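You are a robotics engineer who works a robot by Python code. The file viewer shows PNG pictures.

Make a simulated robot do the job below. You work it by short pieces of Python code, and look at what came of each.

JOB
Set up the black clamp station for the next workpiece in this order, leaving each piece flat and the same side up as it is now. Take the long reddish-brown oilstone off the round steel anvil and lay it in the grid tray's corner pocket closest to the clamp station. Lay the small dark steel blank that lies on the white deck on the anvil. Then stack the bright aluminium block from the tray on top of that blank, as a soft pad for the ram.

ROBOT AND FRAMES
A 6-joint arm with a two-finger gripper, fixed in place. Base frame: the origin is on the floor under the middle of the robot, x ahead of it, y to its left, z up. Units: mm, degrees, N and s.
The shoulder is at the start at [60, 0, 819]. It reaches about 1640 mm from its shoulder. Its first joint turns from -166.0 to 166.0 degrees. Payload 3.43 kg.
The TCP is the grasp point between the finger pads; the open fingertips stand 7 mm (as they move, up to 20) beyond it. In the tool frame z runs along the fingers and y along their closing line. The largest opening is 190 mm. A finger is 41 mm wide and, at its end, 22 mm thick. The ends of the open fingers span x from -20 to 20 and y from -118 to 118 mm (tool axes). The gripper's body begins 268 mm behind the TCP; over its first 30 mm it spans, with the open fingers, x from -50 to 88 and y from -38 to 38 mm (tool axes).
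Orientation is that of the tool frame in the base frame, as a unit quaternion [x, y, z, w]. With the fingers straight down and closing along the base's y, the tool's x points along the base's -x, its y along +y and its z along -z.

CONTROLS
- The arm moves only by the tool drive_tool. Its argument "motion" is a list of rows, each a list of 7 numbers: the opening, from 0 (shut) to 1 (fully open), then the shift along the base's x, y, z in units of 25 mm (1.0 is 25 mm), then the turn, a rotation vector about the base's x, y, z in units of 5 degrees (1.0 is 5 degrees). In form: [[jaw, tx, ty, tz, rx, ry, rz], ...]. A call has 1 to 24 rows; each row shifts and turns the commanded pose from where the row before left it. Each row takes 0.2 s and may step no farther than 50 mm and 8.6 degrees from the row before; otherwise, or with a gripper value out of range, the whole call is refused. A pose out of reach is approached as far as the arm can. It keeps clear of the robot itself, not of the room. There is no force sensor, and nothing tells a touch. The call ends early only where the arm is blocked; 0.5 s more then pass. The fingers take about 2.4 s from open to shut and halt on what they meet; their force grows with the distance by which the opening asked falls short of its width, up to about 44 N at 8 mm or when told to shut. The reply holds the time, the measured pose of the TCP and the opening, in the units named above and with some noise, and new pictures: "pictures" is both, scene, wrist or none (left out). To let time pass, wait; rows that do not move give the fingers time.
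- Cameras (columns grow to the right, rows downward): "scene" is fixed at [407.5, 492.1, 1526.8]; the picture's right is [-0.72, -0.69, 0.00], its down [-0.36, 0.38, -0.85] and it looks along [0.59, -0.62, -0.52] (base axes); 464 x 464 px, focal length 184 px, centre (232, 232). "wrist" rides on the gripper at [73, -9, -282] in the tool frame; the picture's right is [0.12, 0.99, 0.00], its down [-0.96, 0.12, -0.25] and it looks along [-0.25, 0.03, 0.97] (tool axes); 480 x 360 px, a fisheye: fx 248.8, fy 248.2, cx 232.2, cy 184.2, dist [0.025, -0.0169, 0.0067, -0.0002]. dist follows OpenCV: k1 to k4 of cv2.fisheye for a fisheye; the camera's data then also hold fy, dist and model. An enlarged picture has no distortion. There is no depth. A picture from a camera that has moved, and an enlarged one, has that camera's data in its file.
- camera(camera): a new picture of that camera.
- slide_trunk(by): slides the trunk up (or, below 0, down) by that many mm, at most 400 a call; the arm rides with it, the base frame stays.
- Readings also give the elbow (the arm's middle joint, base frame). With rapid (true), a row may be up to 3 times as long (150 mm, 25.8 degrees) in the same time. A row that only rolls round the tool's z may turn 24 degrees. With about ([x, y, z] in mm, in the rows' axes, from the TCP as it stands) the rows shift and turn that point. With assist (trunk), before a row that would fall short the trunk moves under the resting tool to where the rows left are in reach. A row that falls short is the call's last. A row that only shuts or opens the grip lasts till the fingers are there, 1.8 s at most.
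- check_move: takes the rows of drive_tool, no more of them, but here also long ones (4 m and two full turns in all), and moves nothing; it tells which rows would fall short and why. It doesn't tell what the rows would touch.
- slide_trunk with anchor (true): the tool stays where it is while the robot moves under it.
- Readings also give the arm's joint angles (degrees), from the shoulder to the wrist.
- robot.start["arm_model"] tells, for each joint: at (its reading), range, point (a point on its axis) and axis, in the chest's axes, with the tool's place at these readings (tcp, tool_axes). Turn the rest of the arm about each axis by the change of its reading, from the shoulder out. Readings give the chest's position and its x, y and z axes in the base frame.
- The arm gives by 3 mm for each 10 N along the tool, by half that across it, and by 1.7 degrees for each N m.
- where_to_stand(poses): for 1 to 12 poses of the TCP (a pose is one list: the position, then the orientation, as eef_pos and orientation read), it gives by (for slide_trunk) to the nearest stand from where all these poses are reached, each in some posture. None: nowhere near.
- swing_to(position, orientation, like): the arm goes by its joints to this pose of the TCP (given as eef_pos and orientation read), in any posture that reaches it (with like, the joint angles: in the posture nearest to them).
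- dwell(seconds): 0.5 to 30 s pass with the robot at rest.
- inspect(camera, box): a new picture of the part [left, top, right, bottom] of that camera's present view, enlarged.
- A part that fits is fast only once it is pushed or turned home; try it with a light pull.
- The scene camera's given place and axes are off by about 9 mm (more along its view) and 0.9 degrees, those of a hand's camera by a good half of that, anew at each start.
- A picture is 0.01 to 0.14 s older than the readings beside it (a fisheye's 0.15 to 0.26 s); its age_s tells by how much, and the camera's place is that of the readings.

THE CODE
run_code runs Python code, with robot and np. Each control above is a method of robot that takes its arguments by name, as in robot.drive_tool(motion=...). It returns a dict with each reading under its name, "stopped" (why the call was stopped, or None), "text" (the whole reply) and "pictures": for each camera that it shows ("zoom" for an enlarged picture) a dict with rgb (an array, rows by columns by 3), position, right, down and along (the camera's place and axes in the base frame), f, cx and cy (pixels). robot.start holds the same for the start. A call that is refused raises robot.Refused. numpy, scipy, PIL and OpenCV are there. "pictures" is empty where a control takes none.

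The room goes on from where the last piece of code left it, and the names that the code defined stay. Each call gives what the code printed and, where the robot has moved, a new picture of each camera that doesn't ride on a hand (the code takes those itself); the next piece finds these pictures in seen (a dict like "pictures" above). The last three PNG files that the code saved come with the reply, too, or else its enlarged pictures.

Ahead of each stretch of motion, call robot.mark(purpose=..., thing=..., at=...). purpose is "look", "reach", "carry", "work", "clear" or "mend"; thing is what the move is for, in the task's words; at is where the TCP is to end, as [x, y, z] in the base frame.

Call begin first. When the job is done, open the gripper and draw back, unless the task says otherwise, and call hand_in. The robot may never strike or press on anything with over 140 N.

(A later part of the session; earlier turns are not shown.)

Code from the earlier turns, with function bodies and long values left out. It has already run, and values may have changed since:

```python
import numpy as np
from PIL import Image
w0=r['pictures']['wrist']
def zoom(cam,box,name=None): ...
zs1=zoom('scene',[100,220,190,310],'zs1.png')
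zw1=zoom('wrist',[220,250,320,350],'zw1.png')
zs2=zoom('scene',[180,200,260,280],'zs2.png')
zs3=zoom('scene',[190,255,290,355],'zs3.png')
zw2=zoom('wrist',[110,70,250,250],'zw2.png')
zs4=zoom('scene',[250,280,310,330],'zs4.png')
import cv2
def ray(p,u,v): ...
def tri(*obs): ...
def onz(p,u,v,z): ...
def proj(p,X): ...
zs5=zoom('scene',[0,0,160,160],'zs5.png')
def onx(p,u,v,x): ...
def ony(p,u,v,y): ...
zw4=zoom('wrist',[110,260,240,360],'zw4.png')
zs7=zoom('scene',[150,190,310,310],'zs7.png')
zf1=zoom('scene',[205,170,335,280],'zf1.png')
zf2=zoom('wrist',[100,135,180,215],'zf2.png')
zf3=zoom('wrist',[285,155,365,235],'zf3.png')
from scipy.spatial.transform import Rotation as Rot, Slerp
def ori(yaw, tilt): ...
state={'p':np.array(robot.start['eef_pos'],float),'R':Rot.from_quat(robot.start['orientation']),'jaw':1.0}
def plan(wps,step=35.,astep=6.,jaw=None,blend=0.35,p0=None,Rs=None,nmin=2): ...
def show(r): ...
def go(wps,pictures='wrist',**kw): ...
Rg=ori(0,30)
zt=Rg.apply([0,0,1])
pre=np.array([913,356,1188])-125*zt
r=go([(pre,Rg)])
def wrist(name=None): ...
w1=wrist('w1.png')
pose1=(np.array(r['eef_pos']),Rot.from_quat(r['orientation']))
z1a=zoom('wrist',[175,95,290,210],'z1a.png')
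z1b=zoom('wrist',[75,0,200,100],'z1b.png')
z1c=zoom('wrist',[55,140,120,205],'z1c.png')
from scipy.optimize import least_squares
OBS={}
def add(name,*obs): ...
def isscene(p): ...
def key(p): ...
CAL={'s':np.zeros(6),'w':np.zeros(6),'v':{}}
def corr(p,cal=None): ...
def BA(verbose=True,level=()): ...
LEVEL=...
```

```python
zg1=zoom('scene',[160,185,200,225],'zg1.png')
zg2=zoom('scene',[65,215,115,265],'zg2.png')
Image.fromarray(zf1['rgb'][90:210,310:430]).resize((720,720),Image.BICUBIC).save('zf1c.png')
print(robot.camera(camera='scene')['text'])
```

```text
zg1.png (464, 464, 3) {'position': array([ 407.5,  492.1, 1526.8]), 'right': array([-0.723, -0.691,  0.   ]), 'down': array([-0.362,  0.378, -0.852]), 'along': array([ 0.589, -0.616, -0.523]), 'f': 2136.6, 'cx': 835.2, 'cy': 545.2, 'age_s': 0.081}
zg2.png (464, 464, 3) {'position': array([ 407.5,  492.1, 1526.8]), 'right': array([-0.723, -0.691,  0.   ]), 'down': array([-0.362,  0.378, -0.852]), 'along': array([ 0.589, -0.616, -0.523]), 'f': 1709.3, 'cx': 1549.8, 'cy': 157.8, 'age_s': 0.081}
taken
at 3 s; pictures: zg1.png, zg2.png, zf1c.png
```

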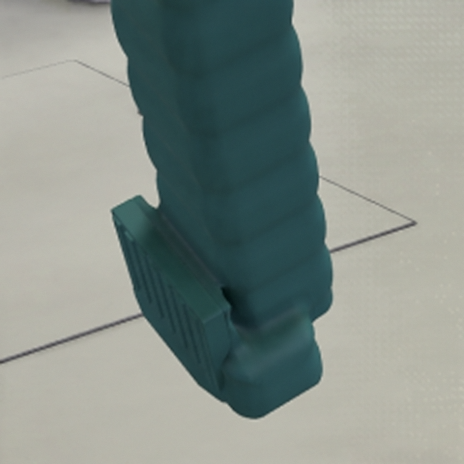

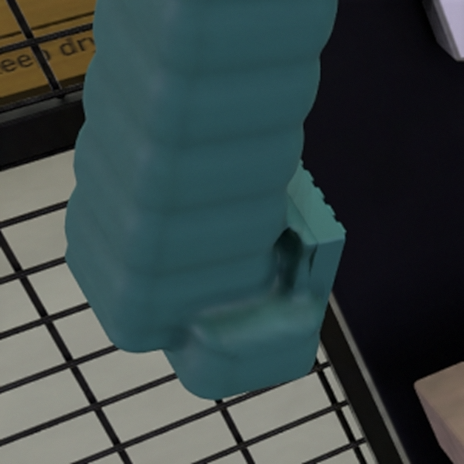

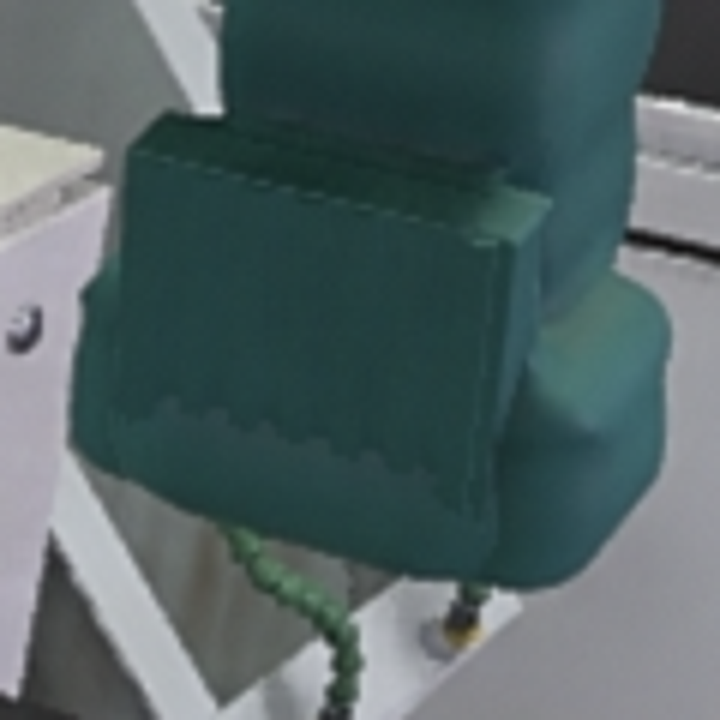

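```python
Mw0=np.array([w0['right'],w0['down'],w0['along']],float).T
Rtool0=np.array(robot.start['arm_model']['tool_axes']).T
Mtc=Rtool0.T@Mw0; u_,s_,v_=np.linalg.svd(Mtc);Mtc=u_@v_
ptc=np.array([73.,-9,-282])
print(Mtc, Rtool0.T@(w0['position']-np.array(robot.start['eef_pos'])), pose1[1].inv().apply(w1['position']-pose1[0]))
def toolpose(p,cal=None):
    cal=cal or CAL
    c=cal['v'].get(key(p),np.zeros(6))
    M=np.array([p['right'],p['down'],p['along']],float).T
    pos=np.array(p['position'],float)+M@c[:3]; M=M@Rot.from_rotvec(np.radians(c[3:])).as_matrix()
    R=M@Mtc.T
    return pos-R@ptc,R
print(toolpose(w0,{'v':{}}),toolpose(w1,{'v':{}})[0])
# finger obs: (picture, wrist picture of that pose, sx, sy, u, v)
FOBS=[(zf1,w0,-1,-1,331.8,115),(zf1,w0,1,-1,392.8,130),(zg1,w1,-1,-1,112,211),(zg1,w1,1,-1,205,322),(zg2,w1,1,1,345,233),
      (zf2,w0,1,-1,313,184),(zf2,w0,-1,-1,307,362),(zf3,w0,1,1,158,177),(zf3,w0,-1,1,119,346)]
FP=np.array([18.,95,-20])
def BA(verbose=True,level=(),only=None,extra=None):
    global FP
    names=list(OBS);views=sorted({key(o[0]) for n in names for o in OBS[n] if not isscene(o[0])})
    X0=np.array([tri(*[(corr(p),u,v) for p,u,v in OBS[n]])[0] for n in names])
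    nv=len(views);o=15+6*nv
    def unpack(x):
        return {'s':x[:6],'w':x[6:12],'v':{k:x[15+6*i:21+6*i] for i,k in enumerate(views)}},x[12:15],x[o:].reshape(-1,3)
    def res(x):
        cal,fp,X=unpack(x);cache={};out=[]
        def cp(p):
            if id(p) not in cache: cache[id(p)]=corr(p,cal)
            return cache[id(p)]
        for n,P in zip(names,X):
            for p,u,v in OBS[n]: out+=list((proj(cp(p),P)-(u,v))/1.0)
        for p,w,sx,sy,u,v in FOBS:
            t,R=toolpose(w,cal); out+=list((proj(cp(p),t+R@(fp*[sx,sy,1]))-(u,v))/(2.0*p['f']/1000))
        out+=list(cal['s']/np.array([4,4,7,.55,.55,.55]))+list(cal['w']/np.array([2.5,2.5,4,.3,.3,.3]))
        out+=list((fp-[18,95,-15])/np.array([4,1.5,10]))
        for k in views: out+=list(cal['v'][k]/np.array([.7,.7,.7,.12,.12,.12]))
        D=dict(zip(names,X))
        for grp in level:
            z=np.array([D[g][2] for g in grp]);out+=list((z-z.mean())/0.4)
        if extra: out+=list(extra(D))
        return np.array(out)
    x0=np.r_[CAL['s'],CAL['w'],FP,np.concatenate([CAL['v'].get(k,np.zeros(6)) for k in views]),X0.ravel()]
    s=least_squares(res,x0,loss='soft_l1',f_scale=2.0)
    cal,FP,X=unpack(s.x);CAL.update(cal)
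    PT=dict(zip(names,X))
    cov=np.linalg.inv(s.jac.T@s.jac);sd=np.sqrt(np.diag(cov))
    if verbose:
        print('scene',cal['s'],'wrist',cal['w'],'sd',sd[6:12],'FP',FP,sd[12:15]);[print(np.array(k),v) for k,v in cal['v'].items()]
        for p,w,sx,sy,u,v in FOBS:
            t,R=toolpose(w);print(np.round(proj(corr(p),t+R@(FP*[sx,sy,1]))-(u,v),1),end='')
        print()
        for i,n in enumerate(names):
            if only is None or n.startswith(only):
                print(n,np.round(PT[n],1),'sd',np.round(sd[o+3*i:o+3+3*i],1),[np.round(np.linalg.norm(proj(corr(p),PT[n])-(u,v)),1).item() for p,u,v in OBS[n]])
    return PT
PT=BA(level=LEVEL)
```

```text
[[ 0.118 -0.962 -0.246]
 [ 0.993  0.115  0.03 ]
 [-0.    -0.247  0.969]] [  73.521  -10.195 -279.995] [  74.692   -8.742 -283.226]
(array([ 545.072,  220.117, 1361.406]), array([[-1.   ,  0.001, -0.   ],
       [ 0.001,  1.   ,  0.   ],
       [ 0.   ,  0.   , -1.   ]])) [ 848.479  356.107 1296.185]
scene [1.489 3.436 7.958 0.323 0.026 0.323] wrist [ 1.674  0.962 -0.029 -0.257  0.078 -0.489] sd [0.875 1.313 2.293 0.193 0.168 0.125] FP [ 18.549  88.487 -31.249] [0.279 0.646 3.118]
[ 472.1  211.1 1643.4] [ 0.175 -0.015 -0.643 -0.255  0.018 -0.046]
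[ 644.8  346.7 1504.4] [-0.11  -0.177  0.484  0.259 -0.01   0.002]
[-2.7 -0.3][0.5 0.5][ 4.3 -3.4][ 1.8 -1.6][0.6 2.7][0.9 0.8][-0.4 -1.8][-0.7  1.5][ 1.4 -0.2]
st_tf+ [ 927.5  431.7 1202.7] sd [2.9 1.4 3.7] [1.4, 0.6, 0.7]
st_tn+ [ 878.   431.1 1202.4] sd [2.5 1.3 3.7] [0.3, 0.9, 0.9]
st_tn- [ 878.8  280.7 1202.2] sd [2.5 1.1 3.7] [0.6, 2.2, 0.7]
st_tf- [ 928.1  281.4 1202.4] sd [2.8 1.1 3.7] [1.0, 0.6, 1.1]
st_bn+ [ 878.8  431.7 1179.1] sd [2.6 1.3 3.8] [0.3, 2.2, 1.1]
st_bn- [ 879.1  281.4 1179. ] sd [2.5 1.1 3.8] [0.2, 0.9, 0.6]
as+ [ 863.6  380.4 1178.8] sd [2.4 1.1 3.8] [0.4, 0.9, 0.4]
as- [ 863.7  332.2 1178.9] sd [2.4 1.  3.8] [0.4, 1.4, 0.7]
h+ [ 841.3  372.7 1162.5] sd [2.4 1.1 4. ] [0.8, 0.5, 0.6]
h- [ 842.4  336.6 1162. ] sd [2.4 1.  4. ] [0.4, 0.7, 0.3]
sc1 [961.9 154.5 693.1] sd [5.5 2.7 8.9] [0.3, 0.1, 0.3]
sc2 [750.2 154.4 693.1] sd [3.7 2.5 8.9] [0.1, 0.3, 0.1]
pk_f+ [928.9 139.9 694.4] sd [5.1 2.7 8.6] [0.4, 0.8, 0.9]
pk_n+ [763.3 141.2 694.4] sd [3.8 2.5 8.6] [3.0, 1.0, 1.4]
pk_n- [764.5 -16.7 694.4] sd [3.9 3.5 8.6] [1.0, 0.9, 1.1]
pk_f- [929.7 -16.  694.3] sd [5.1 3.7 8.6] [1.4, 0.5, 0.9]
pk2f- [736.9 -16.7 694.4] sd [3.7 3.5 8.6] [0.7, 0.6, 0.3]
pk2f+ [735.9 140.  694.4] sd [3.6 2.5 8.6] [0.4, 1.5, 1.2]
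sc3 [ 962.4 -227.8  693.1] sd [5.6 5.9 8.9] [0.4, 0.3]
bl_tf- [1313.  -172.7  923.6] sd [12.3  8.7  9.8] [0.8, 0.3]
bl_tf+ [1302.4 -130.8  923.6] sd [12.1  8.1  9.8] [0.9, 0.4]
bl_tn+ [1205.3 -154.1  923.7] sd [10.4  8.2  9.8] [2.0, 0.7]
bl_tn- [1216.5 -197.8  923.6] sd [10.6  8.9  9.7] [0.6, 0.3]
bl_bn+ [1199.2 -149.1  906.1] sd [10.   7.9  9.7] [0.7, 0.3]
bl_bf+ [1297.3 -124.9  906.1] sd [11.7  7.7  9.7] [0.4, 0.2]
bl_bn- [1209.4 -191.7  906.1] sd [10.2  8.5  9.7] [0.9, 0.4]
al_t1 [736.3 -96.9 715.8] sd [3.8 4.4 8.9] [0.5, 0.6]
al_t2 [701.4 -72.6 715.9] sd [3.6 4.2 8.9] [1.2, 1.7]
al_t3 [ 643.3 -152.3  715.8] sd [3.3 4.8 8.9] [0.9, 0.7]
al_t4 [ 677.8 -176.8  715.8] sd [3.5 5.  8.9] [0.7, 0.8]
al_b2 [701.8 -75.3 687.2] sd [3.7 4.7 9.6] [0.2, 0.3]
hatch [1645.2  -19.9  916.7] sd [17.2  5.3 11.1] [0.2, 0.1]
at 3 s; pictures: none, as the robot has not moved
```

```python
zh=zoom('scene',[30,0,210,180],'zh.png')
t1,R1=toolpose(w1)
img=cv2.resize(zh['rgb'],None,fx=2,fy=2,interpolation=cv2.INTER_CUBIC).copy()
for zz in (-268,-345,-415):
    for rad in (50,):
        pts=np.array([proj(corr(zh),t1+R1@np.array([rad*np.cos(a),rad*np.sin(a),zz])) for a in np.linspace(0,2*np.pi,40)])*2
        cv2.polylines(img,[pts.astype(np.int32)],True,(255,0,0),1)
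Image.fromarray(img).save('zh2.png')
t0,R0m=toolpose(w0)
def tool_ray(p,w,u,v):
    t,R=toolpose(w);o,d=ray(corr(p),u,v);return R.T@(o-t),R.T@d
for z in (-15,-5,5):
    o,d=tool_ray(zf2,w0,255,108);print('knob',o+d*(z-o[2])/d[2])
for x in (860,870,880):
    c=corr(zs5);print(onx(c,178,273,x),onx(c,393,288,x))
# big cylinder: lower rim points
c=corr(zs5)
def cyl(x):
    return [np.hypot(*(onz(c,u,v,x[2])[:2]-[x[0],356]))-x[1] for u,v in ((78,75),(100,60),(150,56),(200,62),(260,78),(310,100),(332,120),(300,138),(130,112))]
s=least_squares(cyl,[905,70,1640]);print(s.x,s.fun)
```

```text
zh.png (464, 464, 3) {'position': array([ 407.5,  492.1, 1526.8]), 'right': array([-0.723, -0.691,  0.   ]), 'down': array([-0.362,  0.378, -0.852]), 'along': array([ 0.589, -0.616, -0.523]), 'f': 474.8, 'cx': 520.7, 'cy': 598.0, 'age_s': 0.081}
knob [  29.863 -106.672  -15.   ]
knob [  28.277 -110.392   -5.   ]
knob [  26.69  -114.112    5.   ]
[ 860.     409.822 1556.798] [ 860.     292.784 1556.432]
[ 870.     408.097 1557.621] [ 870.     288.459 1557.248]
[ 880.     406.372 1558.445] [ 880.     284.134 1558.064]
[ 892.928   58.354 1640.076] [-1.319 -1.31   1.244  1.84  -0.063 -1.465 -0.235  0.369  0.938]
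at 3 s; pictures: zh.png, zh2.png
```

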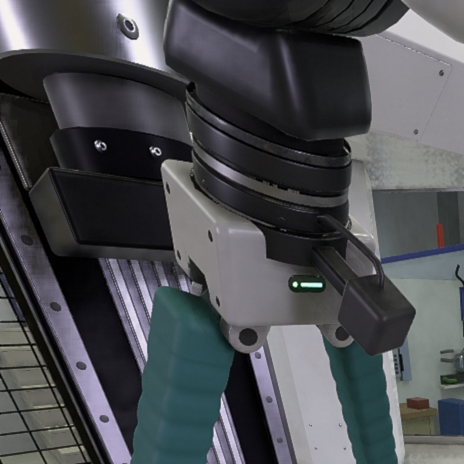

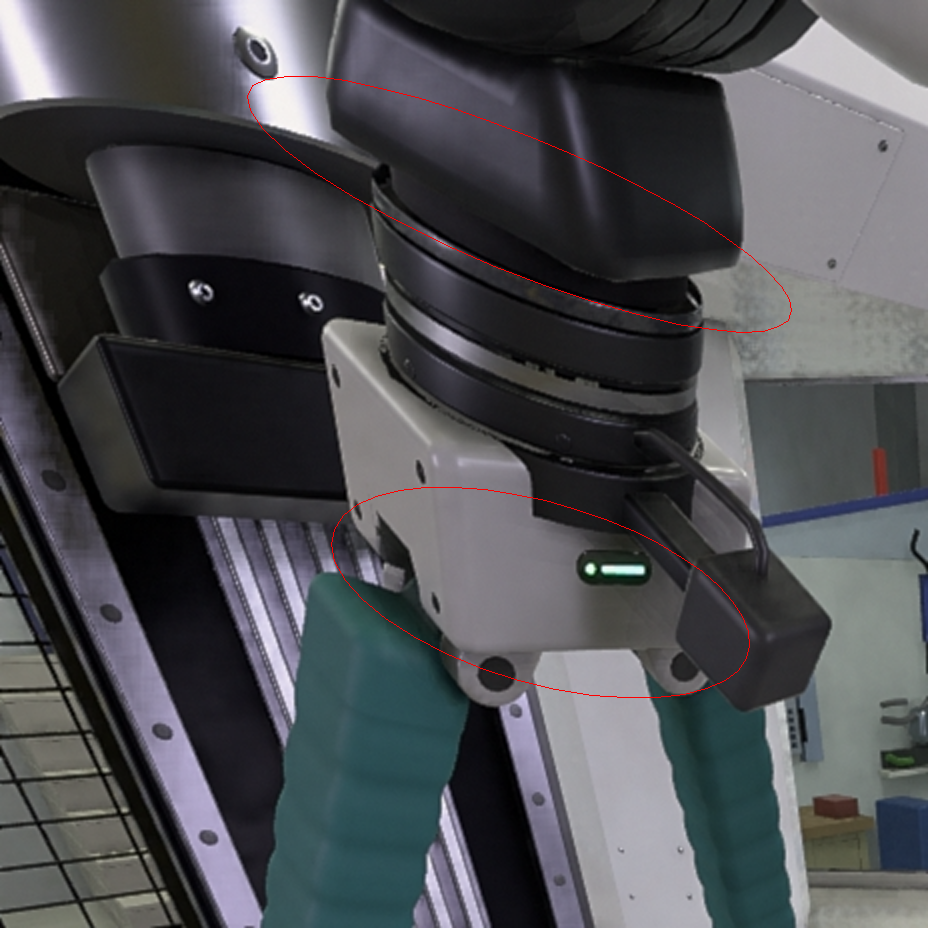

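```python
TILT=24
Rg=ori(0.3,TILT); zt=Rg.apply([0,0,1])
gS=np.array([911,356.2,1205])
robot.mark(purpose='reach',thing='oilstone',at=list(gS))
r=go([(gS-35*zt,Rg)],step=25)
w2=wrist()
z2a=zoom('wrist',[130,100,340,240],'z2a.png')
z2s=zoom('scene',[85,205,185,305],'z2s.png')
z2c=zoom('wrist',[50,110,130,190],'z2c.png')
```

```text
{'time_s': 4.3, 'eef_pos': [897.7, 355.1, 1235.5], 'orientation': [-0.003, 0.978, 0.0, 0.208], 'gripper_width': 190.0, 'joint angles': [-27.9, 17.8, 0.0, 62.2, -11.0, 78.8, 27.6], 'elbow': [290.2, 123.9, 1479.3], 'trunk travel left (down, up)': [-194.0, 46.0], 'stopped': None}
err [ 0.936 -1.025 -1.474] [-0.071 -0.014  0.036]
z2a.png (480, 480, 3) {'position': array([ 716.1,  345.4, 1462.7]), 'right': array([-0.116,  0.992, -0.048]), 'down': array([0.778, 0.121, 0.617]), 'along': array([ 0.617,  0.034, -0.786]), 'f': 515.6, 'cx': 232.6, 'cy': 273.8, 'age_s': 0.202}
z2s.png (464, 464, 3) {'position': array([ 407.5,  492.1, 1526.8]), 'right': array([-0.723, -0.691,  0.   ]), 'down': array([-0.362,  0.378, -0.852]), 'along': array([ 0.589, -0.616, -0.523]), 'f': 854.6, 'cx': 682.1, 'cy': 125.3, 'age_s': 0.067}
z2c.png (480, 480, 3) {'position': array([ 716.1,  345.4, 1462.7]), 'right': array([-0.116,  0.992, -0.048]), 'down': array([0.778, 0.121, 0.617]), 'along': array([ 0.617,  0.034, -0.786]), 'f': 985.3, 'cx': 907.5, 'cy': 411.0, 'age_s': 0.202}
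at 4 s; pictures: scene, z2a.png, z2s.png, z2c.png
```

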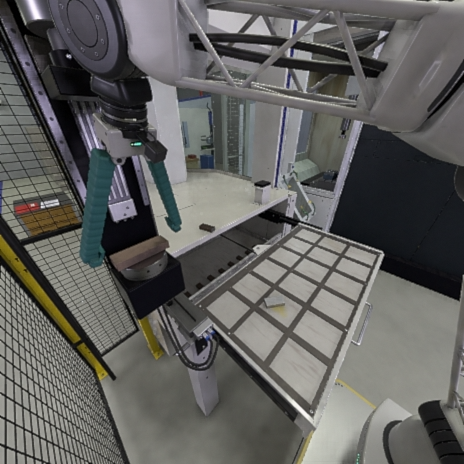

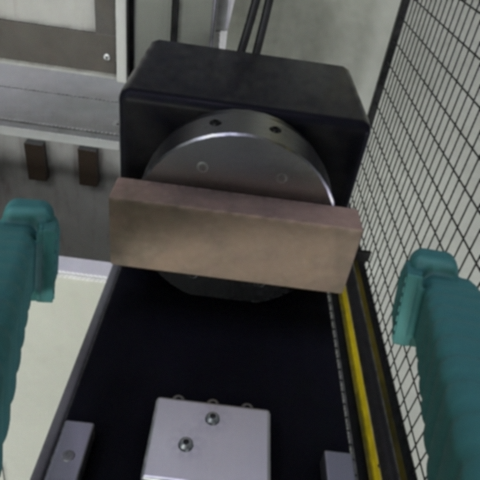

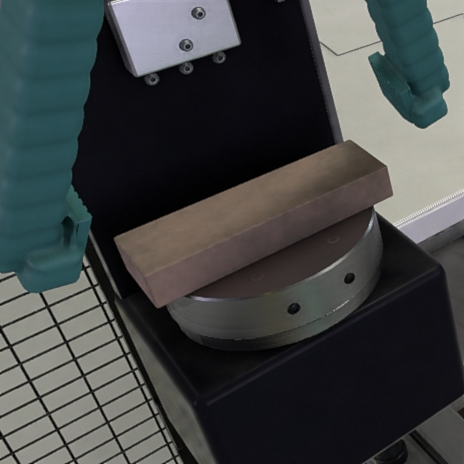

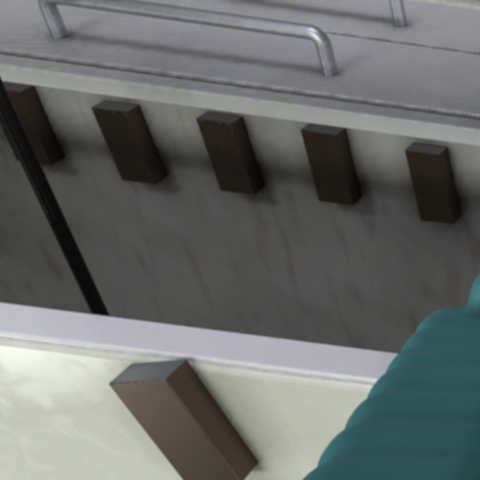

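```python
z2b=zoom('wrist',[165,100,305,240],'z2b.png')
zg3=zoom('scene',[155,200,195,240],'zg3.png')
zg4=zoom('scene',[75,235,115,275],'zg4.png')
```

```text
z2b.png (480, 480, 3) {'position': array([ 716.1,  345.4, 1462.7]), 'right': array([-0.116,  0.992, -0.048]), 'down': array([0.778, 0.121, 0.617]), 'along': array([ 0.617,  0.034, -0.786]), 'f': 800.6, 'cx': 229.7, 'cy': 290.6, 'age_s': 0.202}
zg3.png (464, 464, 3) {'position': array([ 407.5,  492.1, 1526.8]), 'right': array([-0.723, -0.691,  0.   ]), 'down': array([-0.362,  0.378, -0.852]), 'along': array([ 0.589, -0.616, -0.523]), 'f': 2136.6, 'cx': 893.2, 'cy': 371.2, 'age_s': 0.067}
zg4.png (464, 464, 3) {'position': array([ 407.5,  492.1, 1526.8]), 'right': array([-0.723, -0.691,  0.   ]), 'down': array([-0.362,  0.378, -0.852]), 'along': array([ 0.589, -0.616, -0.523]), 'f': 2136.6, 'cx': 1821.2, 'cy': -34.8, 'age_s': 0.067}
at 4 s; pictures: z2b.png, zg3.png, zg4.png
```

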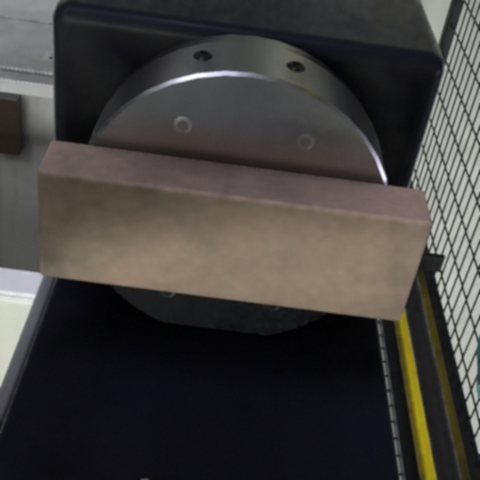

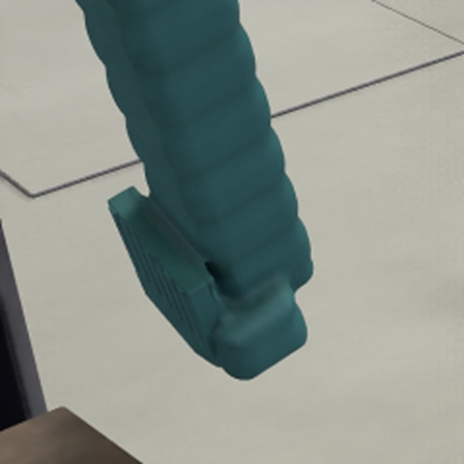

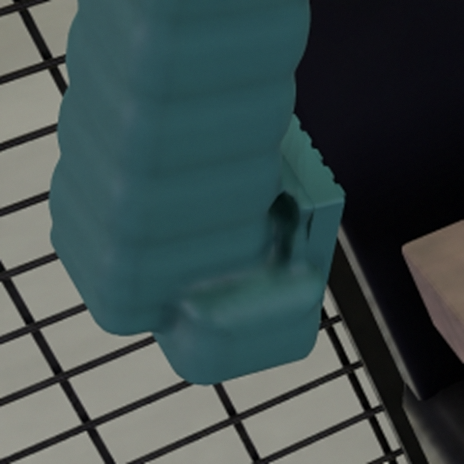

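```python
for k,c in {'st_tf+':(401,320),'st_tn+':(430,225),'st_tn-':(39,172),'st_tf-':(41,274),'st_bn+':(426,192),'st_bn-':(52,140),'as+':(306,142),'as-':(182,124),'h+':(296,67),'h-':(203,56)}.items(): add(k,(z2b,*c))
add('sc1',(z2a,106,57))
for k,c in {'bl_tn+':(165,381),'bl_tn-':(110,383),'bl_bn+':(186,360),'bl_bf+':(258,463),'bl_bn-':(131,364)}.items(): add(k,(z2c,*c))
add('st_tf+',(zg4,402,246)); add('st_tf-',(zg3,63,407)); add('hatch',(zg3,32,196))
FOBS+=[(zg3,w2,-1,-1,108,204),(zg3,w2,1,-1,191,291),(zg4,w2,1,1,345,198)]
PT=BA(level=LEVEL)
# silhouette of the tip in tool frame
for p,w,pts,sy in ((zg4,w2,[(205,383),(305,357)],1),(zg3,w2,[(245,379),(303,345)],-1),(zg2,w1,[(215,399),(305,377)],1)):
    for u,v in pts:
        o,d=tool_ray(p,w,u,v)
        print([np.round(o+d*(x-o[0])/d[0],1) for x in (20.5,26)])
```

```text
scene [1.399 2.324 8.429 0.38  0.03  0.282] wrist [ 1.534  1.455  0.096 -0.261  0.119 -0.521] sd [0.789 1.196 2.231 0.181 0.152 0.12 ] FP [ 18.38   87.863 -33.137] [0.253 0.494 2.82 ]
[ 472.1  211.1 1643.4] [ 0.321  0.06  -0.577 -0.267  0.028 -0.051]
[ 644.8  346.7 1504.4] [ 0.171  0.093 -0.155  0.339 -0.082  0.013]
[ 716.1  345.4 1462.7] [-0.438 -0.285  0.624 -0.018  0.081 -0.032]
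[-2.2 -0.5][0.7 0.3][ 4.4 -2.9][ 1.4 -1.6][1.  1.7][0.4 0.8][-1.  -2.2][-0.9  2. ][ 1.1 -0.1][-0.4 -1.4][-3.8  4.7][-1.   2.2]
st_tf+ [ 924.9  431.1 1205.7] sd [2. 1. 3.] [1.1, 0.6, 0.3, 1.1, 0.7]
st_tn+ [ 876.8  430.5 1204.9] sd [1.8 0.9 3. ] [0.7, 1.3, 1.0, 1.8]
st_tn- [ 877.3  281.3 1204.9] sd [1.7 0.8 3.1] [0.3, 2.6, 0.5, 1.3]
st_tf- [ 926.   281.7 1205.1] sd [1.9 0.9 3. ] [0.8, 0.6, 1.2, 0.8, 0.6]
st_bn+ [ 876.5  431.3 1182.3] sd [1.8 1.  3.1] [0.4, 2.3, 1.3, 1.4]
st_bn- [ 876.7  281.7 1182.3] sd [1.8 0.8 3.1] [0.7, 1.3, 0.4, 1.3]
as+ [ 861.8  380.2 1182. ] sd [1.7 0.8 3.1] [0.7, 1.0, 0.1, 0.5]
as- [ 861.7  332.1 1182.1] sd [1.7 0.8 3.1] [0.7, 1.3, 0.8, 0.8]
h+ [ 839.4  372.5 1165.7] sd [1.7 0.8 3.3] [0.8, 0.6, 0.7, 0.3]
h- [ 840.5  336.5 1165.4] sd [1.7 0.8 3.3] [0.6, 0.7, 0.4, 0.5]
sc1 [958.  155.7 701.7] sd [3.9 2.2 6.7] [0.5, 0.3, 0.2, 0.7]
sc2 [748.3 155.9 701.7] sd [2.7 2.1 6.7] [0.1, 0.1, 0.1]
pk_f+ [925.3 141.6 703. ] sd [3.6 2.2 6.4] [0.4, 0.7, 0.9]
pk_n+ [761.3 142.9 703.1] sd [2.8 2.1 6.4] [2.9, 0.9, 1.3]
pk_n- [762.5 -13.7 703.1] sd [2.8 2.8 6.4] [0.9, 1.1, 1.2]
pk_f- [926.1 -12.9 703. ] sd [3.7 2.9 6.4] [1.4, 0.5, 0.8]
pk2f- [735.2 -13.7 703. ] sd [2.7 2.8 6.4] [0.8, 0.8, 0.2]
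pk2f+ [734.1 141.7 703. ] sd [2.6 2.  6.4] [0.6, 1.4, 1.3]
sc3 [ 958.7 -222.9  701.7] sd [4.2 4.7 6.7] [0.4, 0.3]
bl_tf- [1301.5 -164.6  933.5] sd [8.4 6.2 6.9] [0.8, 0.3]
bl_tf+ [1291.1 -123.3  933.5] sd [8.2 5.7 6.9] [1.0, 0.4]
bl_tn+ [1196.2 -146.9  933.6] sd [7.  5.9 6.9] [1.5, 1.5, 0.9]
bl_tn- [1206.2 -189.1  933.6] sd [7.1 6.3 6.9] [0.8, 0.7, 0.7]
bl_bn+ [1190.7 -142.4  915.3] sd [6.8 5.7 7. ] [0.8, 0.2, 0.2]
bl_bf+ [1286.8 -118.4  915.3] sd [8.1 5.6 7. ] [0.6, 0.4, 0.7]
bl_bn- [1201.  -184.5  915.3] sd [7.  6.2 7. ] [0.7, 0.7, 0.4]
al_t1 [734.6 -93.3 724.2] sd [2.8 3.5 6.7] [0.5, 0.5]
al_t2 [700.  -69.2 724.3] sd [2.7 3.3 6.7] [1.2, 1.7]
al_t3 [ 642.5 -148.2  724.2] sd [2.5 3.8 6.7] [0.9, 0.8]
al_t4 [ 676.6 -172.6  724.1] sd [2.7 3.9 6.7] [0.7, 0.8]
al_b2 [700.4 -71.9 695.9] sd [2.8 3.9 7.4] [0.3, 0.3]
hatch [1650.4  -18.9  914.5] sd [11.6  4.1  7.7] [1.7, 0.2, 0.4]
[array([ 20.5, 121. ,   4.6]), array([ 26. , 121.2,  -3.7])]
[array([ 20.5, 103.9,  10.7]), array([ 26. , 104.5,   2.3])]
[array([  20.5, -107.1,    9.5]), array([  26. , -102.8,    1.1])]
[array([  20.5, -125.2,    5.5]), array([  26. , -120.6,   -2.8])]
[array([ 20.5, 120.9,   7. ]), array([ 26. , 121.1,  -2.3])]
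[array([ 20.5, 104.2,  13. ]), array([ 26. , 104.8,   3.5])]
at 4 s; pictures: none, as the robot has not moved
```

```python
VIEWS={}
def regview(w,r,cp,cR):
    VIEWS[key(w)]={'w':w,'rp':np.array(r['eef_pos'],float),'rR':Rot.from_quat(r['orientation']),'cp':np.array(cp,float),'cR':cR}
Rs0=Rot.from_quat(robot.start['orientation'])
dR=Rs0.inv()*Rot.from_matrix(Rtool0)   # my bookkeeping vs true commanded start
regview(w0,robot.start,robot.start['eef_pos'],Rs0)
regview(w1,{'eef_pos':pose1[0],'orientation':pose1[1].as_quat()},pre,ori(0,30))
regview(w2,r,state['p'],state['R'])
COFF=np.zeros(6)
def BA(verbose=True,level=(),only=None,extra=None):
    global FP,COFF
    names=list(OBS);views=sorted({key(o[0]) for n in names for o in OBS[n] if not isscene(o[0])}|{key(f[1]) for f in FOBS})
    X0=np.array([tri(*[(corr(p),u,v) for p,u,v in OBS[n]])[0] for n in names])
    nv=len(views);o=21+6*nv
    def unpack(x):
        return {'s':x[:6],'w':x[6:12],'v':{k:x[21+6*i:27+6*i] for i,k in enumerate(views)}},x[12:15],x[15:21],x[o:].reshape(-1,3)
    def res(x):
        cal,fp,co,X=unpack(x);cache={};out=[]
        def cp(p):
            if id(p) not in cache: cache[id(p)]=corr(p,cal)
            return cache[id(p)]
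        for n,P in zip(names,X):
            for p,u,v in OBS[n]: out+=list((proj(cp(p),P)-(u,v))/max(1.0,p['f']/1100))
        TP={k:toolpose(VIEWS[k]['w'],cal) for k in views}
        for p,w,sx,sy,u,v in FOBS:
            t,R=TP[key(w)]; out+=list((proj(cp(p),t+R@(fp*[sx,sy,1]))-(u,v))/(1.6*p['f']/1000))
        out+=list(cal['s']/np.array([4,4,7,.55,.55,.55]))+list(cal['w']/np.array([2.5,2.5,4,.3,.3,.3]))
        out+=list((fp-[18,90,-25])/np.array([4,4,12]))+list(co/np.array([1,1,1,.25,.25,.25]))
        for k in views:
            out+=list(cal['v'][k]/np.array([1,1,1,.25,.25,.25]))
            t,R=TP[k];V=VIEWS[k];Rr=Rot.from_matrix(R)
            out+=list((t-V['rp'])/.8)+list(np.degrees((Rr*V['rR'].inv()).as_rotvec())/.2)
            out+=list((t-V['cp']-co[:3])/.8)+list((np.degrees((V['cR'].inv()*Rr).as_rotvec())-co[3:])/.15)
        D=dict(zip(names,X))
        for grp in level:
            z=np.array([D[g][2] for g in grp]);out+=list((z-z.mean())/0.4)
        if extra: out+=list(extra(D))
        return np.array(out)
    x0=np.r_[CAL['s'],CAL['w'],FP,COFF,np.concatenate([CAL['v'].get(k,np.zeros(6)) for k in views]),X0.ravel()]
    s=least_squares(res,x0,loss='soft_l1',f_scale=2.0,max_nfev=40)
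    cal,FP,COFF,X=unpack(s.x);CAL.update(cal)
    PT=dict(zip(names,X))
    cov=np.linalg.inv(s.jac.T@s.jac);sd=np.sqrt(np.diag(cov))
    if verbose:
        print('scene',cal['s'],'wrist',cal['w'],'sd',sd[6:12],'FP',FP,sd[12:15],'coff',COFF,'cost',s.cost)
        for k,v in cal['v'].items():
            t,R=toolpose(VIEWS[k]['w']);print(np.array(k),v,'tool-cmd',t-VIEWS[k]['cp'],np.degrees((Rot.from_matrix(R)*VIEWS[k]['cR'].inv()).as_rotvec()))
        for p,w,sx,sy,u,v in FOBS:
            t,R=toolpose(w);print(np.round(proj(corr(p),t+R@(FP*[sx,sy,1]))-(u,v),1),end='')
        print()
        for i,n in enumerate(names):
            if only is None or n.startswith(only):
                print(n,np.round(PT[n],1),'sd',np.round(sd[o+3*i:o+3+3*i],1),[np.round(np.linalg.norm(proj(corr(p),PT[n])-(u,v)),1).item() for p,u,v in OBS[n]])
    return PT
PT=BA(level=LEVEL)
for p,w,pts,sy in ((zg4,w2,[(205,383),(305,357)],1),(zg3,w2,[(245,379),(303,345)],-1),(zg2,w1,[(215,399),(305,377)],1)):
    for u,v in pts:
        o,d=tool_ray(p,w,u,v)
        print([np.round(o+d*(x-o[0])/d[0],1) for x in (20.5,26)])
```

```text
scene [ 1.13  -1.258  6.414  0.38   0.094  0.282] wrist [ 1.726  2.735 -3.347 -0.208  0.078 -0.538] sd [0.72  1.111 2.017 0.152 0.14  0.101] FP [ 18.321  87.59  -37.318] [0.21  0.402 2.616] coff [-0.029 -0.323 -0.799 -0.012  0.011 -0.188] cost 69.98964488565
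[ 472.1  211.1 1643.4] [ 0.92  -0.19  -1.152 -0.28   0.014  0.002] tool-cmd [ 0.258 -0.09  -0.561] [ 0.058 -0.271  0.191]
[ 644.8  346.7 1504.4] [ 0.161  1.165  0.517  0.287 -0.127  0.044] tool-cmd [-1.815 -0.394 -0.617] [-0.29   0.403  0.186]
[ 716.1  345.4 1462.7] [-0.766  0.338 -0.024 -0.087  0.088 -0.002] tool-cmd [ 1.041 -0.696 -1.871] [ 0.059 -0.017  0.177]
[-2.  -0.8][ 0.9 -0. ][ 3.7 -1.4][ 0.4 -0.1][1.2 2.6][0.8 0.8][-0.7 -2.3][-1.2  2.2][0.9 0. ][-0.1 -2.1][-3.6  4.1][-0.5  1. ]
st_tf+ [ 923.9  430.7 1210.2] sd [1.8 0.7 2.7] [1.3, 0.5, 0.1, 1.3, 1.3]
st_tn+ [ 875.8  430.1 1209.6] sd [1.6 0.7 2.7] [0.7, 1.3, 0.7, 1.7]
st_tn- [ 876.2  281.2 1209.6] sd [1.5 0.6 2.7] [0.4, 2.6, 0.6, 1.0]
st_tf- [ 924.8  281.6 1209.7] sd [1.7 0.7 2.7] [1.0, 0.7, 0.7, 0.8, 1.0]
st_bn+ [ 875.5  430.9 1187.1] sd [1.6 0.7 2.8] [0.3, 2.2, 1.5, 1.6]
st_bn- [ 875.6  281.7 1187. ] sd [1.5 0.7 2.8] [0.7, 1.3, 0.6, 1.6]
as+ [ 860.8  379.9 1186.8] sd [1.5 0.6 2.8] [0.7, 1.1, 0.1, 0.4]
as- [ 860.6  331.9 1186.9] sd [1.5 0.6 2.8] [0.8, 1.3, 1.0, 0.9]
h+ [ 838.4  372.3 1170.6] sd [1.5 0.6 2.9] [0.7, 0.6, 0.8, 0.5]
h- [ 839.4  336.3 1170.2] sd [1.5 0.6 3. ] [0.6, 0.6, 0.6, 0.7]
sc1 [957.2 155.3 706.4] sd [3.4 2.  6. ] [0.5, 0.3, 0.2, 0.7]
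sc2 [747.7 155.6 706.4] sd [2.4 1.9 6. ] [0.1, 0.3, 0.2]
pk_f+ [924.5 141.1 707.7] sd [3.2 2.  5.7] [0.4, 0.8, 1.0]
pk_n+ [760.7 142.6 707.8] sd [2.5 1.9 5.7] [2.8, 1.0, 1.2]
pk_n- [761.7 -13.8 707.8] sd [2.5 2.5 5.7] [0.9, 1.0, 1.1]
pk_f- [925.2 -13.2 707.7] sd [3.2 2.6 5.7] [1.3, 0.4, 0.9]
pk2f- [734.4 -13.8 707.8] sd [2.3 2.5 5.7] [0.8, 0.7, 0.3]
pk2f+ [733.6 141.4 707.7] sd [2.3 1.8 5.7] [0.6, 1.6, 1.4]
sc3 [ 957.6 -223.3  706.4] sd [3.6 4.2 6. ] [0.4, 0.3]
bl_tf- [1300.7 -165.4  937.7] sd [7.7 5.9 6.5] [0.8, 0.4]
bl_tf+ [1290.2 -124.1  937.7] sd [7.6 5.4 6.5] [0.9, 0.5]
bl_tn+ [1195.6 -147.9  937.8] sd [6.4 5.5 6.5] [1.4, 1.8, 0.8]
bl_tn- [1205.4 -190.   937.7] sd [6.5 6.  6.5] [0.7, 0.6, 0.5]
bl_bn+ [1190.1 -143.3  919.4] sd [6.3 5.4 6.6] [0.8, 0.2, 0.3]
bl_bf+ [1286.1 -119.3  919.4] sd [7.4 5.3 6.6] [0.6, 0.4, 0.5]
bl_bn- [1200.4 -185.5  919.4] sd [6.4 5.8 6.6] [0.7, 0.9, 0.4]
al_t1 [733.8 -93.4 729. ] sd [2.4 3.1 6.1] [0.5, 0.3]
al_t2 [699.  -68.8 729.1] sd [2.3 3.  6.1] [1.8, 1.4]
al_t3 [ 641.8 -148.   729. ] sd [2.2 3.4 6.1] [1.3, 0.6]
al_t4 [ 675.9 -172.6  729. ] sd [2.3 3.5 6.1] [0.9, 0.6]
al_b2 [699.7 -72.  700.6] sd [2.4 3.7 7.1] [0.5, 0.3]
hatch [1645.5  -19.   920.6] sd [11.5  3.8  7.4] [1.5, 0.1, 1.3]
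[array([ 20.5, 120.7,   0.7]), array([ 26. , 121. ,  -7.7])]
[array([ 20.5, 103.7,   6.7]), array([ 26. , 104.2,  -1.7])]
[array([  20.5, -106.8,    5.4]), array([  26. , -102.4,   -3. ])]
[array([  20.5, -124.8,    1.4]), array([  26. , -120.2,   -6.9])]
[array([ 20.5, 120.5,   2.4]), array([ 26. , 120.8,  -6.9])]
[array([ 20.5, 103.9,   8.3]), array([ 26. , 104.5,  -1.1])]
at 4 s; pictures: none, as the robot has not moved
```

```python
gS=np.array([908,356.3,1211.3])
robot.mark(purpose='reach',thing='oilstone',at=list(gS))
r=go([(gS,Rg)],step=16,pictures='none')
def grip(j,pictures='none',n=1):
    r=robot.drive_tool(motion=[[j,0,0,0,0,0,0]]*n,pictures=pictures);state['jaw']=j;show(r);return r
r=grip(0.0)
w3=wrist()
z3a=zoom('wrist',[140,110,330,260],'z3a.png')
z3s=zoom('scene',[90,215,180,305],'z3s.png')
```

```text
{'time_s': 5.4, 'eef_pos': [908.9, 356.6, 1208.3], 'orientation': [-0.003, 0.978, 0.0, 0.208], 'gripper_width': 190.0, 'joint angles': [-27.6, 18.1, 0.0, 64.6, -11.1, 76.1, 27.8], 'elbow': [294.3, 121.9, 1478.3], 'trunk travel left (down, up)': [-194.0, 46.0], 'stopped': None}
err [ 0.9  0.3 -3. ] [-0.071 -0.014  0.036]
{'time_s': 7.3, 'eef_pos': [908.8, 356.6, 1208.1], 'orientation': [-0.003, 0.978, -0.001, 0.207], 'gripper_width': 150.7, 'joint angles': [-27.6, 18.2, 0.0, 64.5, -11.2, 76.2, 27.9], 'elbow': [297.5, 126.6, 1477.8], 'trunk travel left (down, up)': [-194.0, 46.0], 'stopped': None}
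z3a.png (480, 480, 3) {'position': array([ 724.5,  347.1, 1437.1]), 'right': array([-0.115,  0.992, -0.05 ]), 'down': array([0.778, 0.121, 0.616]), 'along': array([ 0.618,  0.032, -0.786]), 'f': 581.2, 'cx': 232.0, 'cy': 237.5, 'age_s': 0.187}
z3s.png (464, 464, 3) {'position': array([ 407.5,  492.1, 1526.8]), 'right': array([-0.723, -0.691,  0.   ]), 'down': array([-0.362,  0.378, -0.852]), 'along': array([ 0.589, -0.616, -0.523]), 'f': 949.6, 'cx': 732.1, 'cy': 87.6, 'age_s': 0.086}
at 7 s; pictures: scene, z3a.png, z3s.png
```

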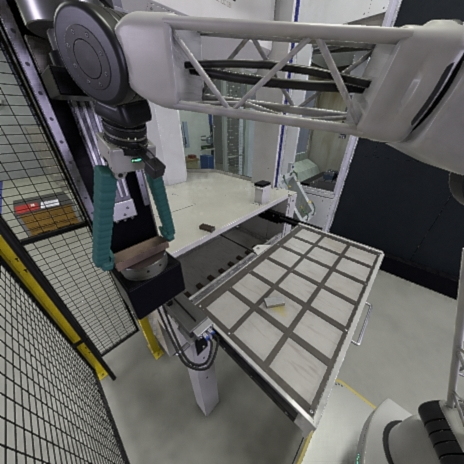

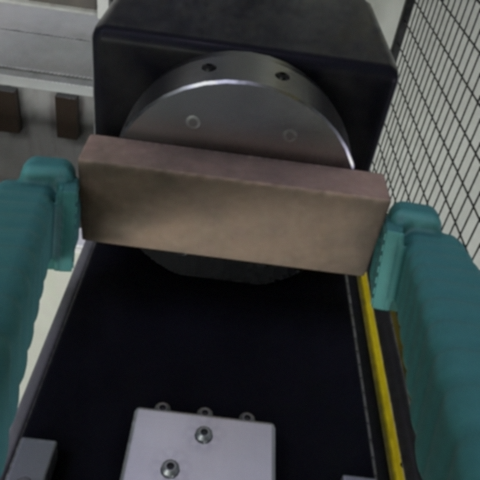

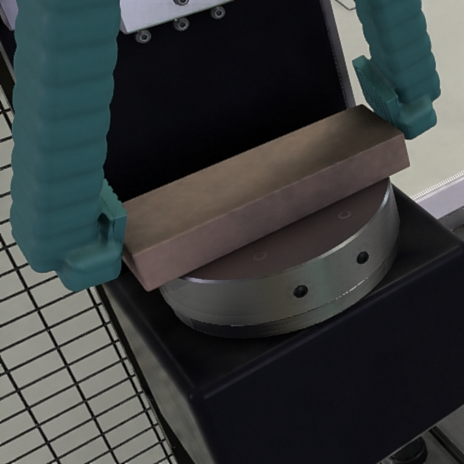

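```python
regview(w3,r,state['p'],state['R'])
zg5=zoom('scene',[88,238,128,278],'zg5.png')
zg6=zoom('scene',[145,215,185,255],'zg6.png')
z3b=zoom('wrist',[155,110,315,260],'z3b.png')
```

```text
zg5.png (464, 464, 3) {'position': array([ 407.5,  492.1, 1526.8]), 'right': array([-0.723, -0.691,  0.   ]), 'down': array([-0.362,  0.378, -0.852]), 'along': array([ 0.589, -0.616, -0.523]), 'f': 2136.6, 'cx': 1670.4, 'cy': -69.6, 'age_s': 0.086}
zg6.png (464, 464, 3) {'position': array([ 407.5,  492.1, 1526.8]), 'right': array([-0.723, -0.691,  0.   ]), 'down': array([-0.362,  0.378, -0.852]), 'along': array([ 0.589, -0.616, -0.523]), 'f': 2136.6, 'cx': 1009.2, 'cy': 197.2, 'age_s': 0.086}
z3b.png (480, 480, 3) {'position': array([ 724.5,  347.1, 1437.1]), 'right': array([-0.115,  0.992, -0.05 ]), 'down': array([0.778, 0.121, 0.616]), 'along': array([ 0.618,  0.032, -0.786]), 'f': 700.1, 'cx': 230.8, 'cy': 237.2, 'age_s': 0.187}
at 7 s; pictures: zg5.png, zg6.png, z3b.png
```

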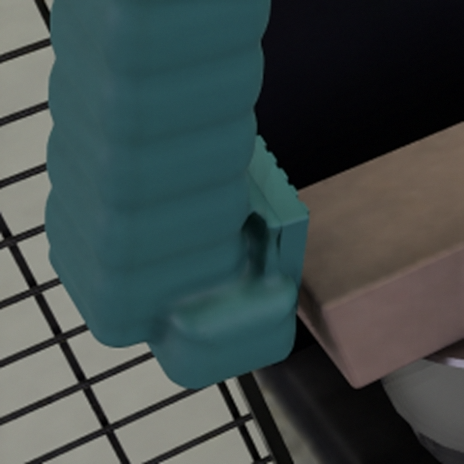

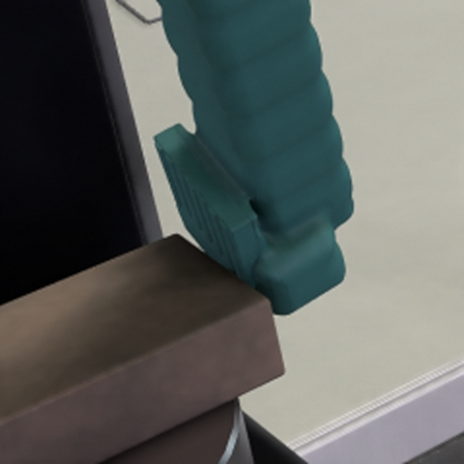

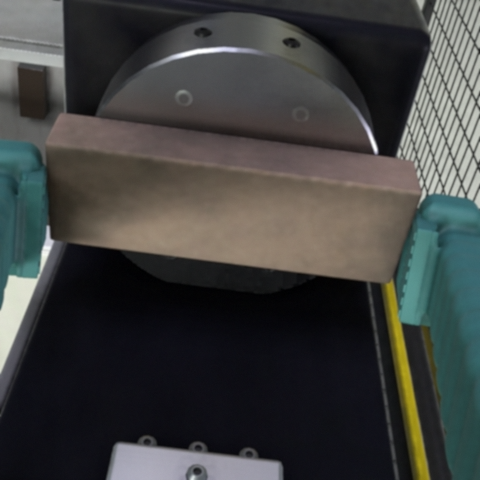

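```python
for k,c in {'as+':(301,114),'as-':(183,97),'h+':(291,43),'h-':(203,32)}.items(): add(k,(z3b,*c))
add('pB+',(zg5,309,212),(z3b,417,229));add('pB-',(zg6,233,233),(z3b,42,175));add('pA-',(zg6,154,138),(z3b,38,277))
add('s2_tn+',(zg5,323,304),(z3b,421,196));add('s2_bn+',(zg5,357,388),(z3b,414,162));add('s2_tf-',(zg6,176,233),(z3b,50,238));add('s2_tn-',(zg6,271,300),(z3b,45,147));add('s2_bn-',(zg6,285,372),(z3b,59,113))
PT=BA(level=LEVEL,only=('s','p','as'))
t3,R3=toolpose(w3)
print('tool',t3)
for k in ('pB+','pB-','pA-','s2_tn+','s2_bn+','s2_tf-','s2_tn-','s2_bn-'): print(k,R3.T@(PT[k]-t3))
for y in (432,435,440): print(y,ony(corr(zg5),291,352,y))
```

```text
scene [ 1.125 -1.512  6.574  0.369  0.109  0.276] wrist [ 1.728  2.971 -3.385 -0.186  0.083 -0.555] sd [0.683 1.078 2.022 0.146 0.133 0.1  ] FP [ 18.294  87.464 -37.76 ] [0.208 0.377 2.583] coff [-0.045 -0.195 -1.205  0.023  0.001 -0.169] cost 80.91931580379787
[ 472.1  211.1 1643.4] [ 1.037 -0.241 -0.991 -0.284  0.007  0.021] tool-cmd [ 0.259 -0.01  -0.724] [ 0.057 -0.275  0.17 ]
[ 644.8  346.7 1504.4] [ 0.193  0.982  0.567  0.292 -0.144  0.064] tool-cmd [-1.923 -0.473 -0.793] [-0.289  0.407  0.16 ]
[ 716.1  345.4 1462.7] [-0.719  0.121 -0.017 -0.075  0.068  0.014] tool-cmd [ 0.835 -0.785 -2.047] [ 0.052 -0.007  0.151]
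[ 724.5  347.1 1437.1] [-0.387  1.631  1.319 -0.084 -0.016 -0.078] tool-cmd [ 0.076  0.356 -2.088] [-0.159 -0.03   0.116]
[-2.  -0.9][ 0.8 -0.1][ 3.4 -1.2][0.1 0.1][1.  2.6][0.7 0.5][-0.9 -2.5][-1.3  2.2][0.8 0.1][-0.4 -1.9][-3.9  4.3][-0.7  1.1]
st_tf+ [ 923.4  430.5 1210.6] sd [1.7 0.6 2.6] [1.3, 0.5, 0.1, 1.3, 1.3]
st_tn+ [ 875.3  429.9 1209.9] sd [1.5 0.6 2.6] [0.7, 1.4, 0.7, 1.7]
st_tn- [ 875.8  281.3 1209.9] sd [1.4 0.6 2.7] [0.4, 2.6, 0.6, 1.1]
st_tf- [ 924.3  281.6 1210.1] sd [1.6 0.6 2.7] [0.9, 0.7, 0.7, 0.7, 0.8]
st_bn+ [ 875.1  430.7 1187.5] sd [1.5 0.6 2.7] [0.4, 2.2, 1.4, 1.6]
st_bn- [ 875.1  281.7 1187.4] sd [1.4 0.6 2.7] [0.6, 1.3, 0.7, 1.5]
as+ [ 860.4  379.9 1187.1] sd [1.4 0.5 2.7] [0.7, 1.2, 0.1, 0.3, 0.5]
as- [ 860.2  331.9 1187.3] sd [1.4 0.5 2.7] [0.6, 1.4, 1.0, 0.9, 0.1]
sc1 [956.4 155.3 707.4] sd [3.2 1.9 5.8] [0.5, 0.3, 0.2, 0.7]
sc2 [747.3 155.7 707.4] sd [2.2 1.8 5.8] [0.1, 0.3, 0.2]
pk_f+ [923.8 141.3 708.7] sd [3.  1.9 5.5] [0.4, 0.8, 1.0]
pk_n+ [760.2 142.7 708.8] sd [2.3 1.8 5.5] [2.8, 1.0, 1.2]
pk_n- [761.2 -13.5 708.8] sd [2.3 2.4 5.5] [0.9, 1.0, 1.1]
pk_f- [924.5 -12.9 708.7] sd [3.  2.5 5.5] [1.3, 0.4, 0.9]
pk2f- [733.9 -13.5 708.7] sd [2.2 2.3 5.5] [0.8, 0.7, 0.3]
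pk2f+ [733.1 141.5 708.7] sd [2.2 1.7 5.5] [0.6, 1.5, 1.4]
sc3 [ 956.8 -222.7  707.4] sd [3.4 4.  5.8] [0.4, 0.3]
pB+ [ 876.7  425.7 1233.3] sd [1.6 0.6 2.6] [2.0, 1.0]
pB- [ 874.1  287.5 1234.4] sd [1.8 0.8 2.9] [2.9, 1.0]
pA- [ 911.6  287.5 1247.6] sd [2.3 0.9 3. ] [0.6, 0.2]
s2_tn+ [ 876.3  430.4 1210.7] sd [1.6 0.6 2.7] [0.7, 0.4]
s2_bn+ [ 875.5  430.9 1186.7] sd [1.6 0.6 2.8] [1.0, 0.5]
s2_tf- [ 923.1  282.5 1211. ] sd [2.4 0.9 3.1] [1.9, 0.8]
s2_tn- [ 879.2  280.7 1207.8] sd [1.8 0.8 3. ] [2.6, 0.9]
s2_bn- [ 875.7  281.7 1186.8] sd [1.8 0.8 3.1] [1.5, 0.6]
tool [ 908.076  356.656 1209.212]
pB+ [ 18.319  69.177 -34.702]
pB- [ 21.279 -68.959 -36.857]
pA- [-18.348 -69.277 -33.661]
s2_tn+ [ 27.812  73.941 -14.249]
s2_bn+ [38.347 74.547  7.321]
s2_tf- [-13.844 -74.228   4.455]
s2_tn- [ 27.513 -75.717 -10.453]
s2_bn- [ 39.325 -74.675   7.262]
432 [ 947.657  432.    1152.991]
435 [ 918.232  435.    1173.373]
440 [ 869.189  440.    1207.344]
at 7 s; pictures: none, as the robot has not moved
```

```python
pkc=np.mean([PT[k] for k in ('pk_f+','pk_n+','pk_n-','pk_f-')],axis=0);print(pkc)
Rp=ori(90.3,TILT)
lift=np.array([897,354,1241.])
path=[(np.array([832,135,1232.]),ori(35,TILT)),(np.array([842,70,800.]),Rp)]
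rows,_,_,pts=plan(path,p0=lift,Rs=Rg,step=36)
print(len(rows))
rl,_,_,_=plan([(lift,Rg)],step=14)
print(robot.check_move(motion=[list(np.r_[0,(lift-state['p'])/25,0,0,0])]+rows)['text'])
robot.mark(purpose='carry',thing='oilstone',at=[842,72,728])
r=go([(state['p']+[0,0,10],Rg),(lift,Rg)],step=14,pictures='none')
w4=wrist()
z4b=zoom('wrist',[155,110,315,260],'z4b.png')
z4s=zoom('scene',[90,205,180,295],'z4s.png')
```

```text
[842.401  64.386 708.743]
20
every row is in reach
{'time_s': 8.5, 'eef_pos': [898.0, 353.5, 1239.4], 'orientation': [-0.004, 0.978, -0.001, 0.207], 'gripper_width': 150.5, 'joint angles': [-27.8, 17.7, 0.0, 61.9, -11.1, 79.1, 27.5], 'elbow': [288.5, 119.5, 1478.4], 'trunk travel left (down, up)': [-194.0, 46.0], 'stopped': None}
err [ 1.  -0.5 -1.6] [-0.208  0.098  0.125]
z4b.png (480, 480, 3) {'position': array([ 713.8,  342.6, 1466.9]), 'right': array([-0.115,  0.992, -0.051]), 'down': array([0.777, 0.121, 0.618]), 'along': array([ 0.619,  0.031, -0.785]), 'f': 700.1, 'cx': 230.8, 'cy': 237.2, 'age_s': 0.215}
z4s.png (464, 464, 3) {'position': array([ 407.5,  492.1, 1526.8]), 'right': array([-0.723, -0.691,  0.   ]), 'down': array([-0.362,  0.378, -0.852]), 'along': array([ 0.589, -0.616, -0.523]), 'f': 949.6, 'cx': 732.1, 'cy': 139.2, 'age_s': 0.08}
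at 9 s; pictures: scene, z4b.png, z4s.png
```

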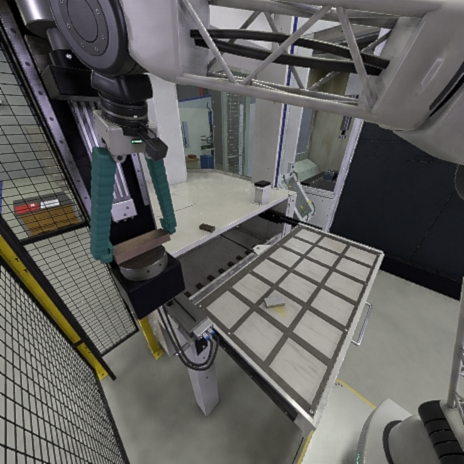

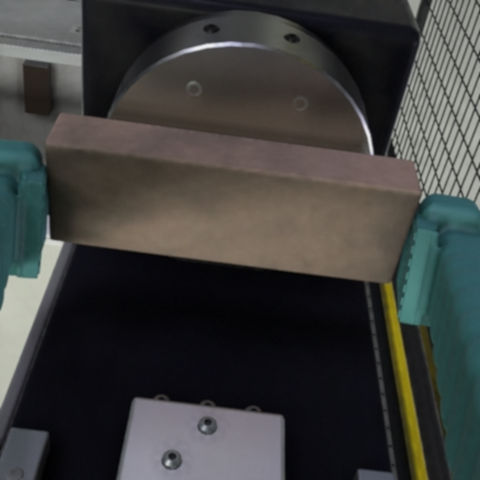

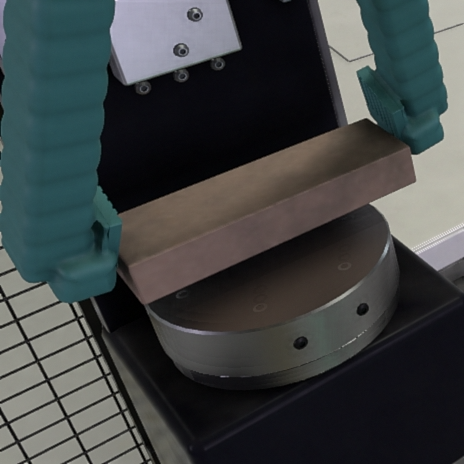

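```python
regview(w4,r,state['p'],state['R'])
for k,c in {'as+':(301,103),'as-':(194,88),'h+':(292,38),'h-':(211,29)}.items(): add(k,(z4b,*c))
robot.mark(purpose='carry',thing='oilstone',at=[842,73,728])
r=go([(np.array([832,135,1232.]),ori(35,TILT)),(np.array([842,73,785.]),Rp)],step=34,pictures='none')
w5=wrist('w5.png');regview(w5,r,state['p'],state['R'])
z5b=zoom('wrist',[135,60,335,260],'z5b.png')
z5s=zoom('scene',[190,260,280,350],'z5s.png')
```

```text
{'time_s': 13.4, 'eef_pos': [841.8, 72.0, 783.9], 'orientation': [0.693, -0.69, -0.147, -0.145], 'gripper_width': 150.5, 'joint angles': [7.0, 26.0, 0.0, 101.1, 27.7, 59.4, -112.9], 'elbow': [408.7, -40.8, 1436.5], 'trunk travel left (down, up)': [-194.0, 46.0], 'stopped': None}
err [-0.2 -1.  -1.1] [-0.156  0.108 -0.028]
z5b.png (480, 480, 3) {'position': array([ 852. , -109.3, 1011.7]), 'right': array([-0.992, -0.114, -0.047]), 'down': array([-0.119,  0.779,  0.615]), 'along': array([-0.034,  0.616, -0.787]), 'f': 518.1, 'cx': 232.2, 'cy': 303.4, 'age_s': 0.191}
z5s.png (464, 464, 3) {'position': array([ 407.5,  492.1, 1526.8]), 'right': array([-0.723, -0.691,  0.   ]), 'down': array([-0.362,  0.378, -0.852]), 'along': array([ 0.589, -0.616, -0.523]), 'f': 949.6, 'cx': 216.5, 'cy': -144.4, 'age_s': 0.09}
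at 13 s; pictures: scene, w5.png, z5b.png, z5s.png
```

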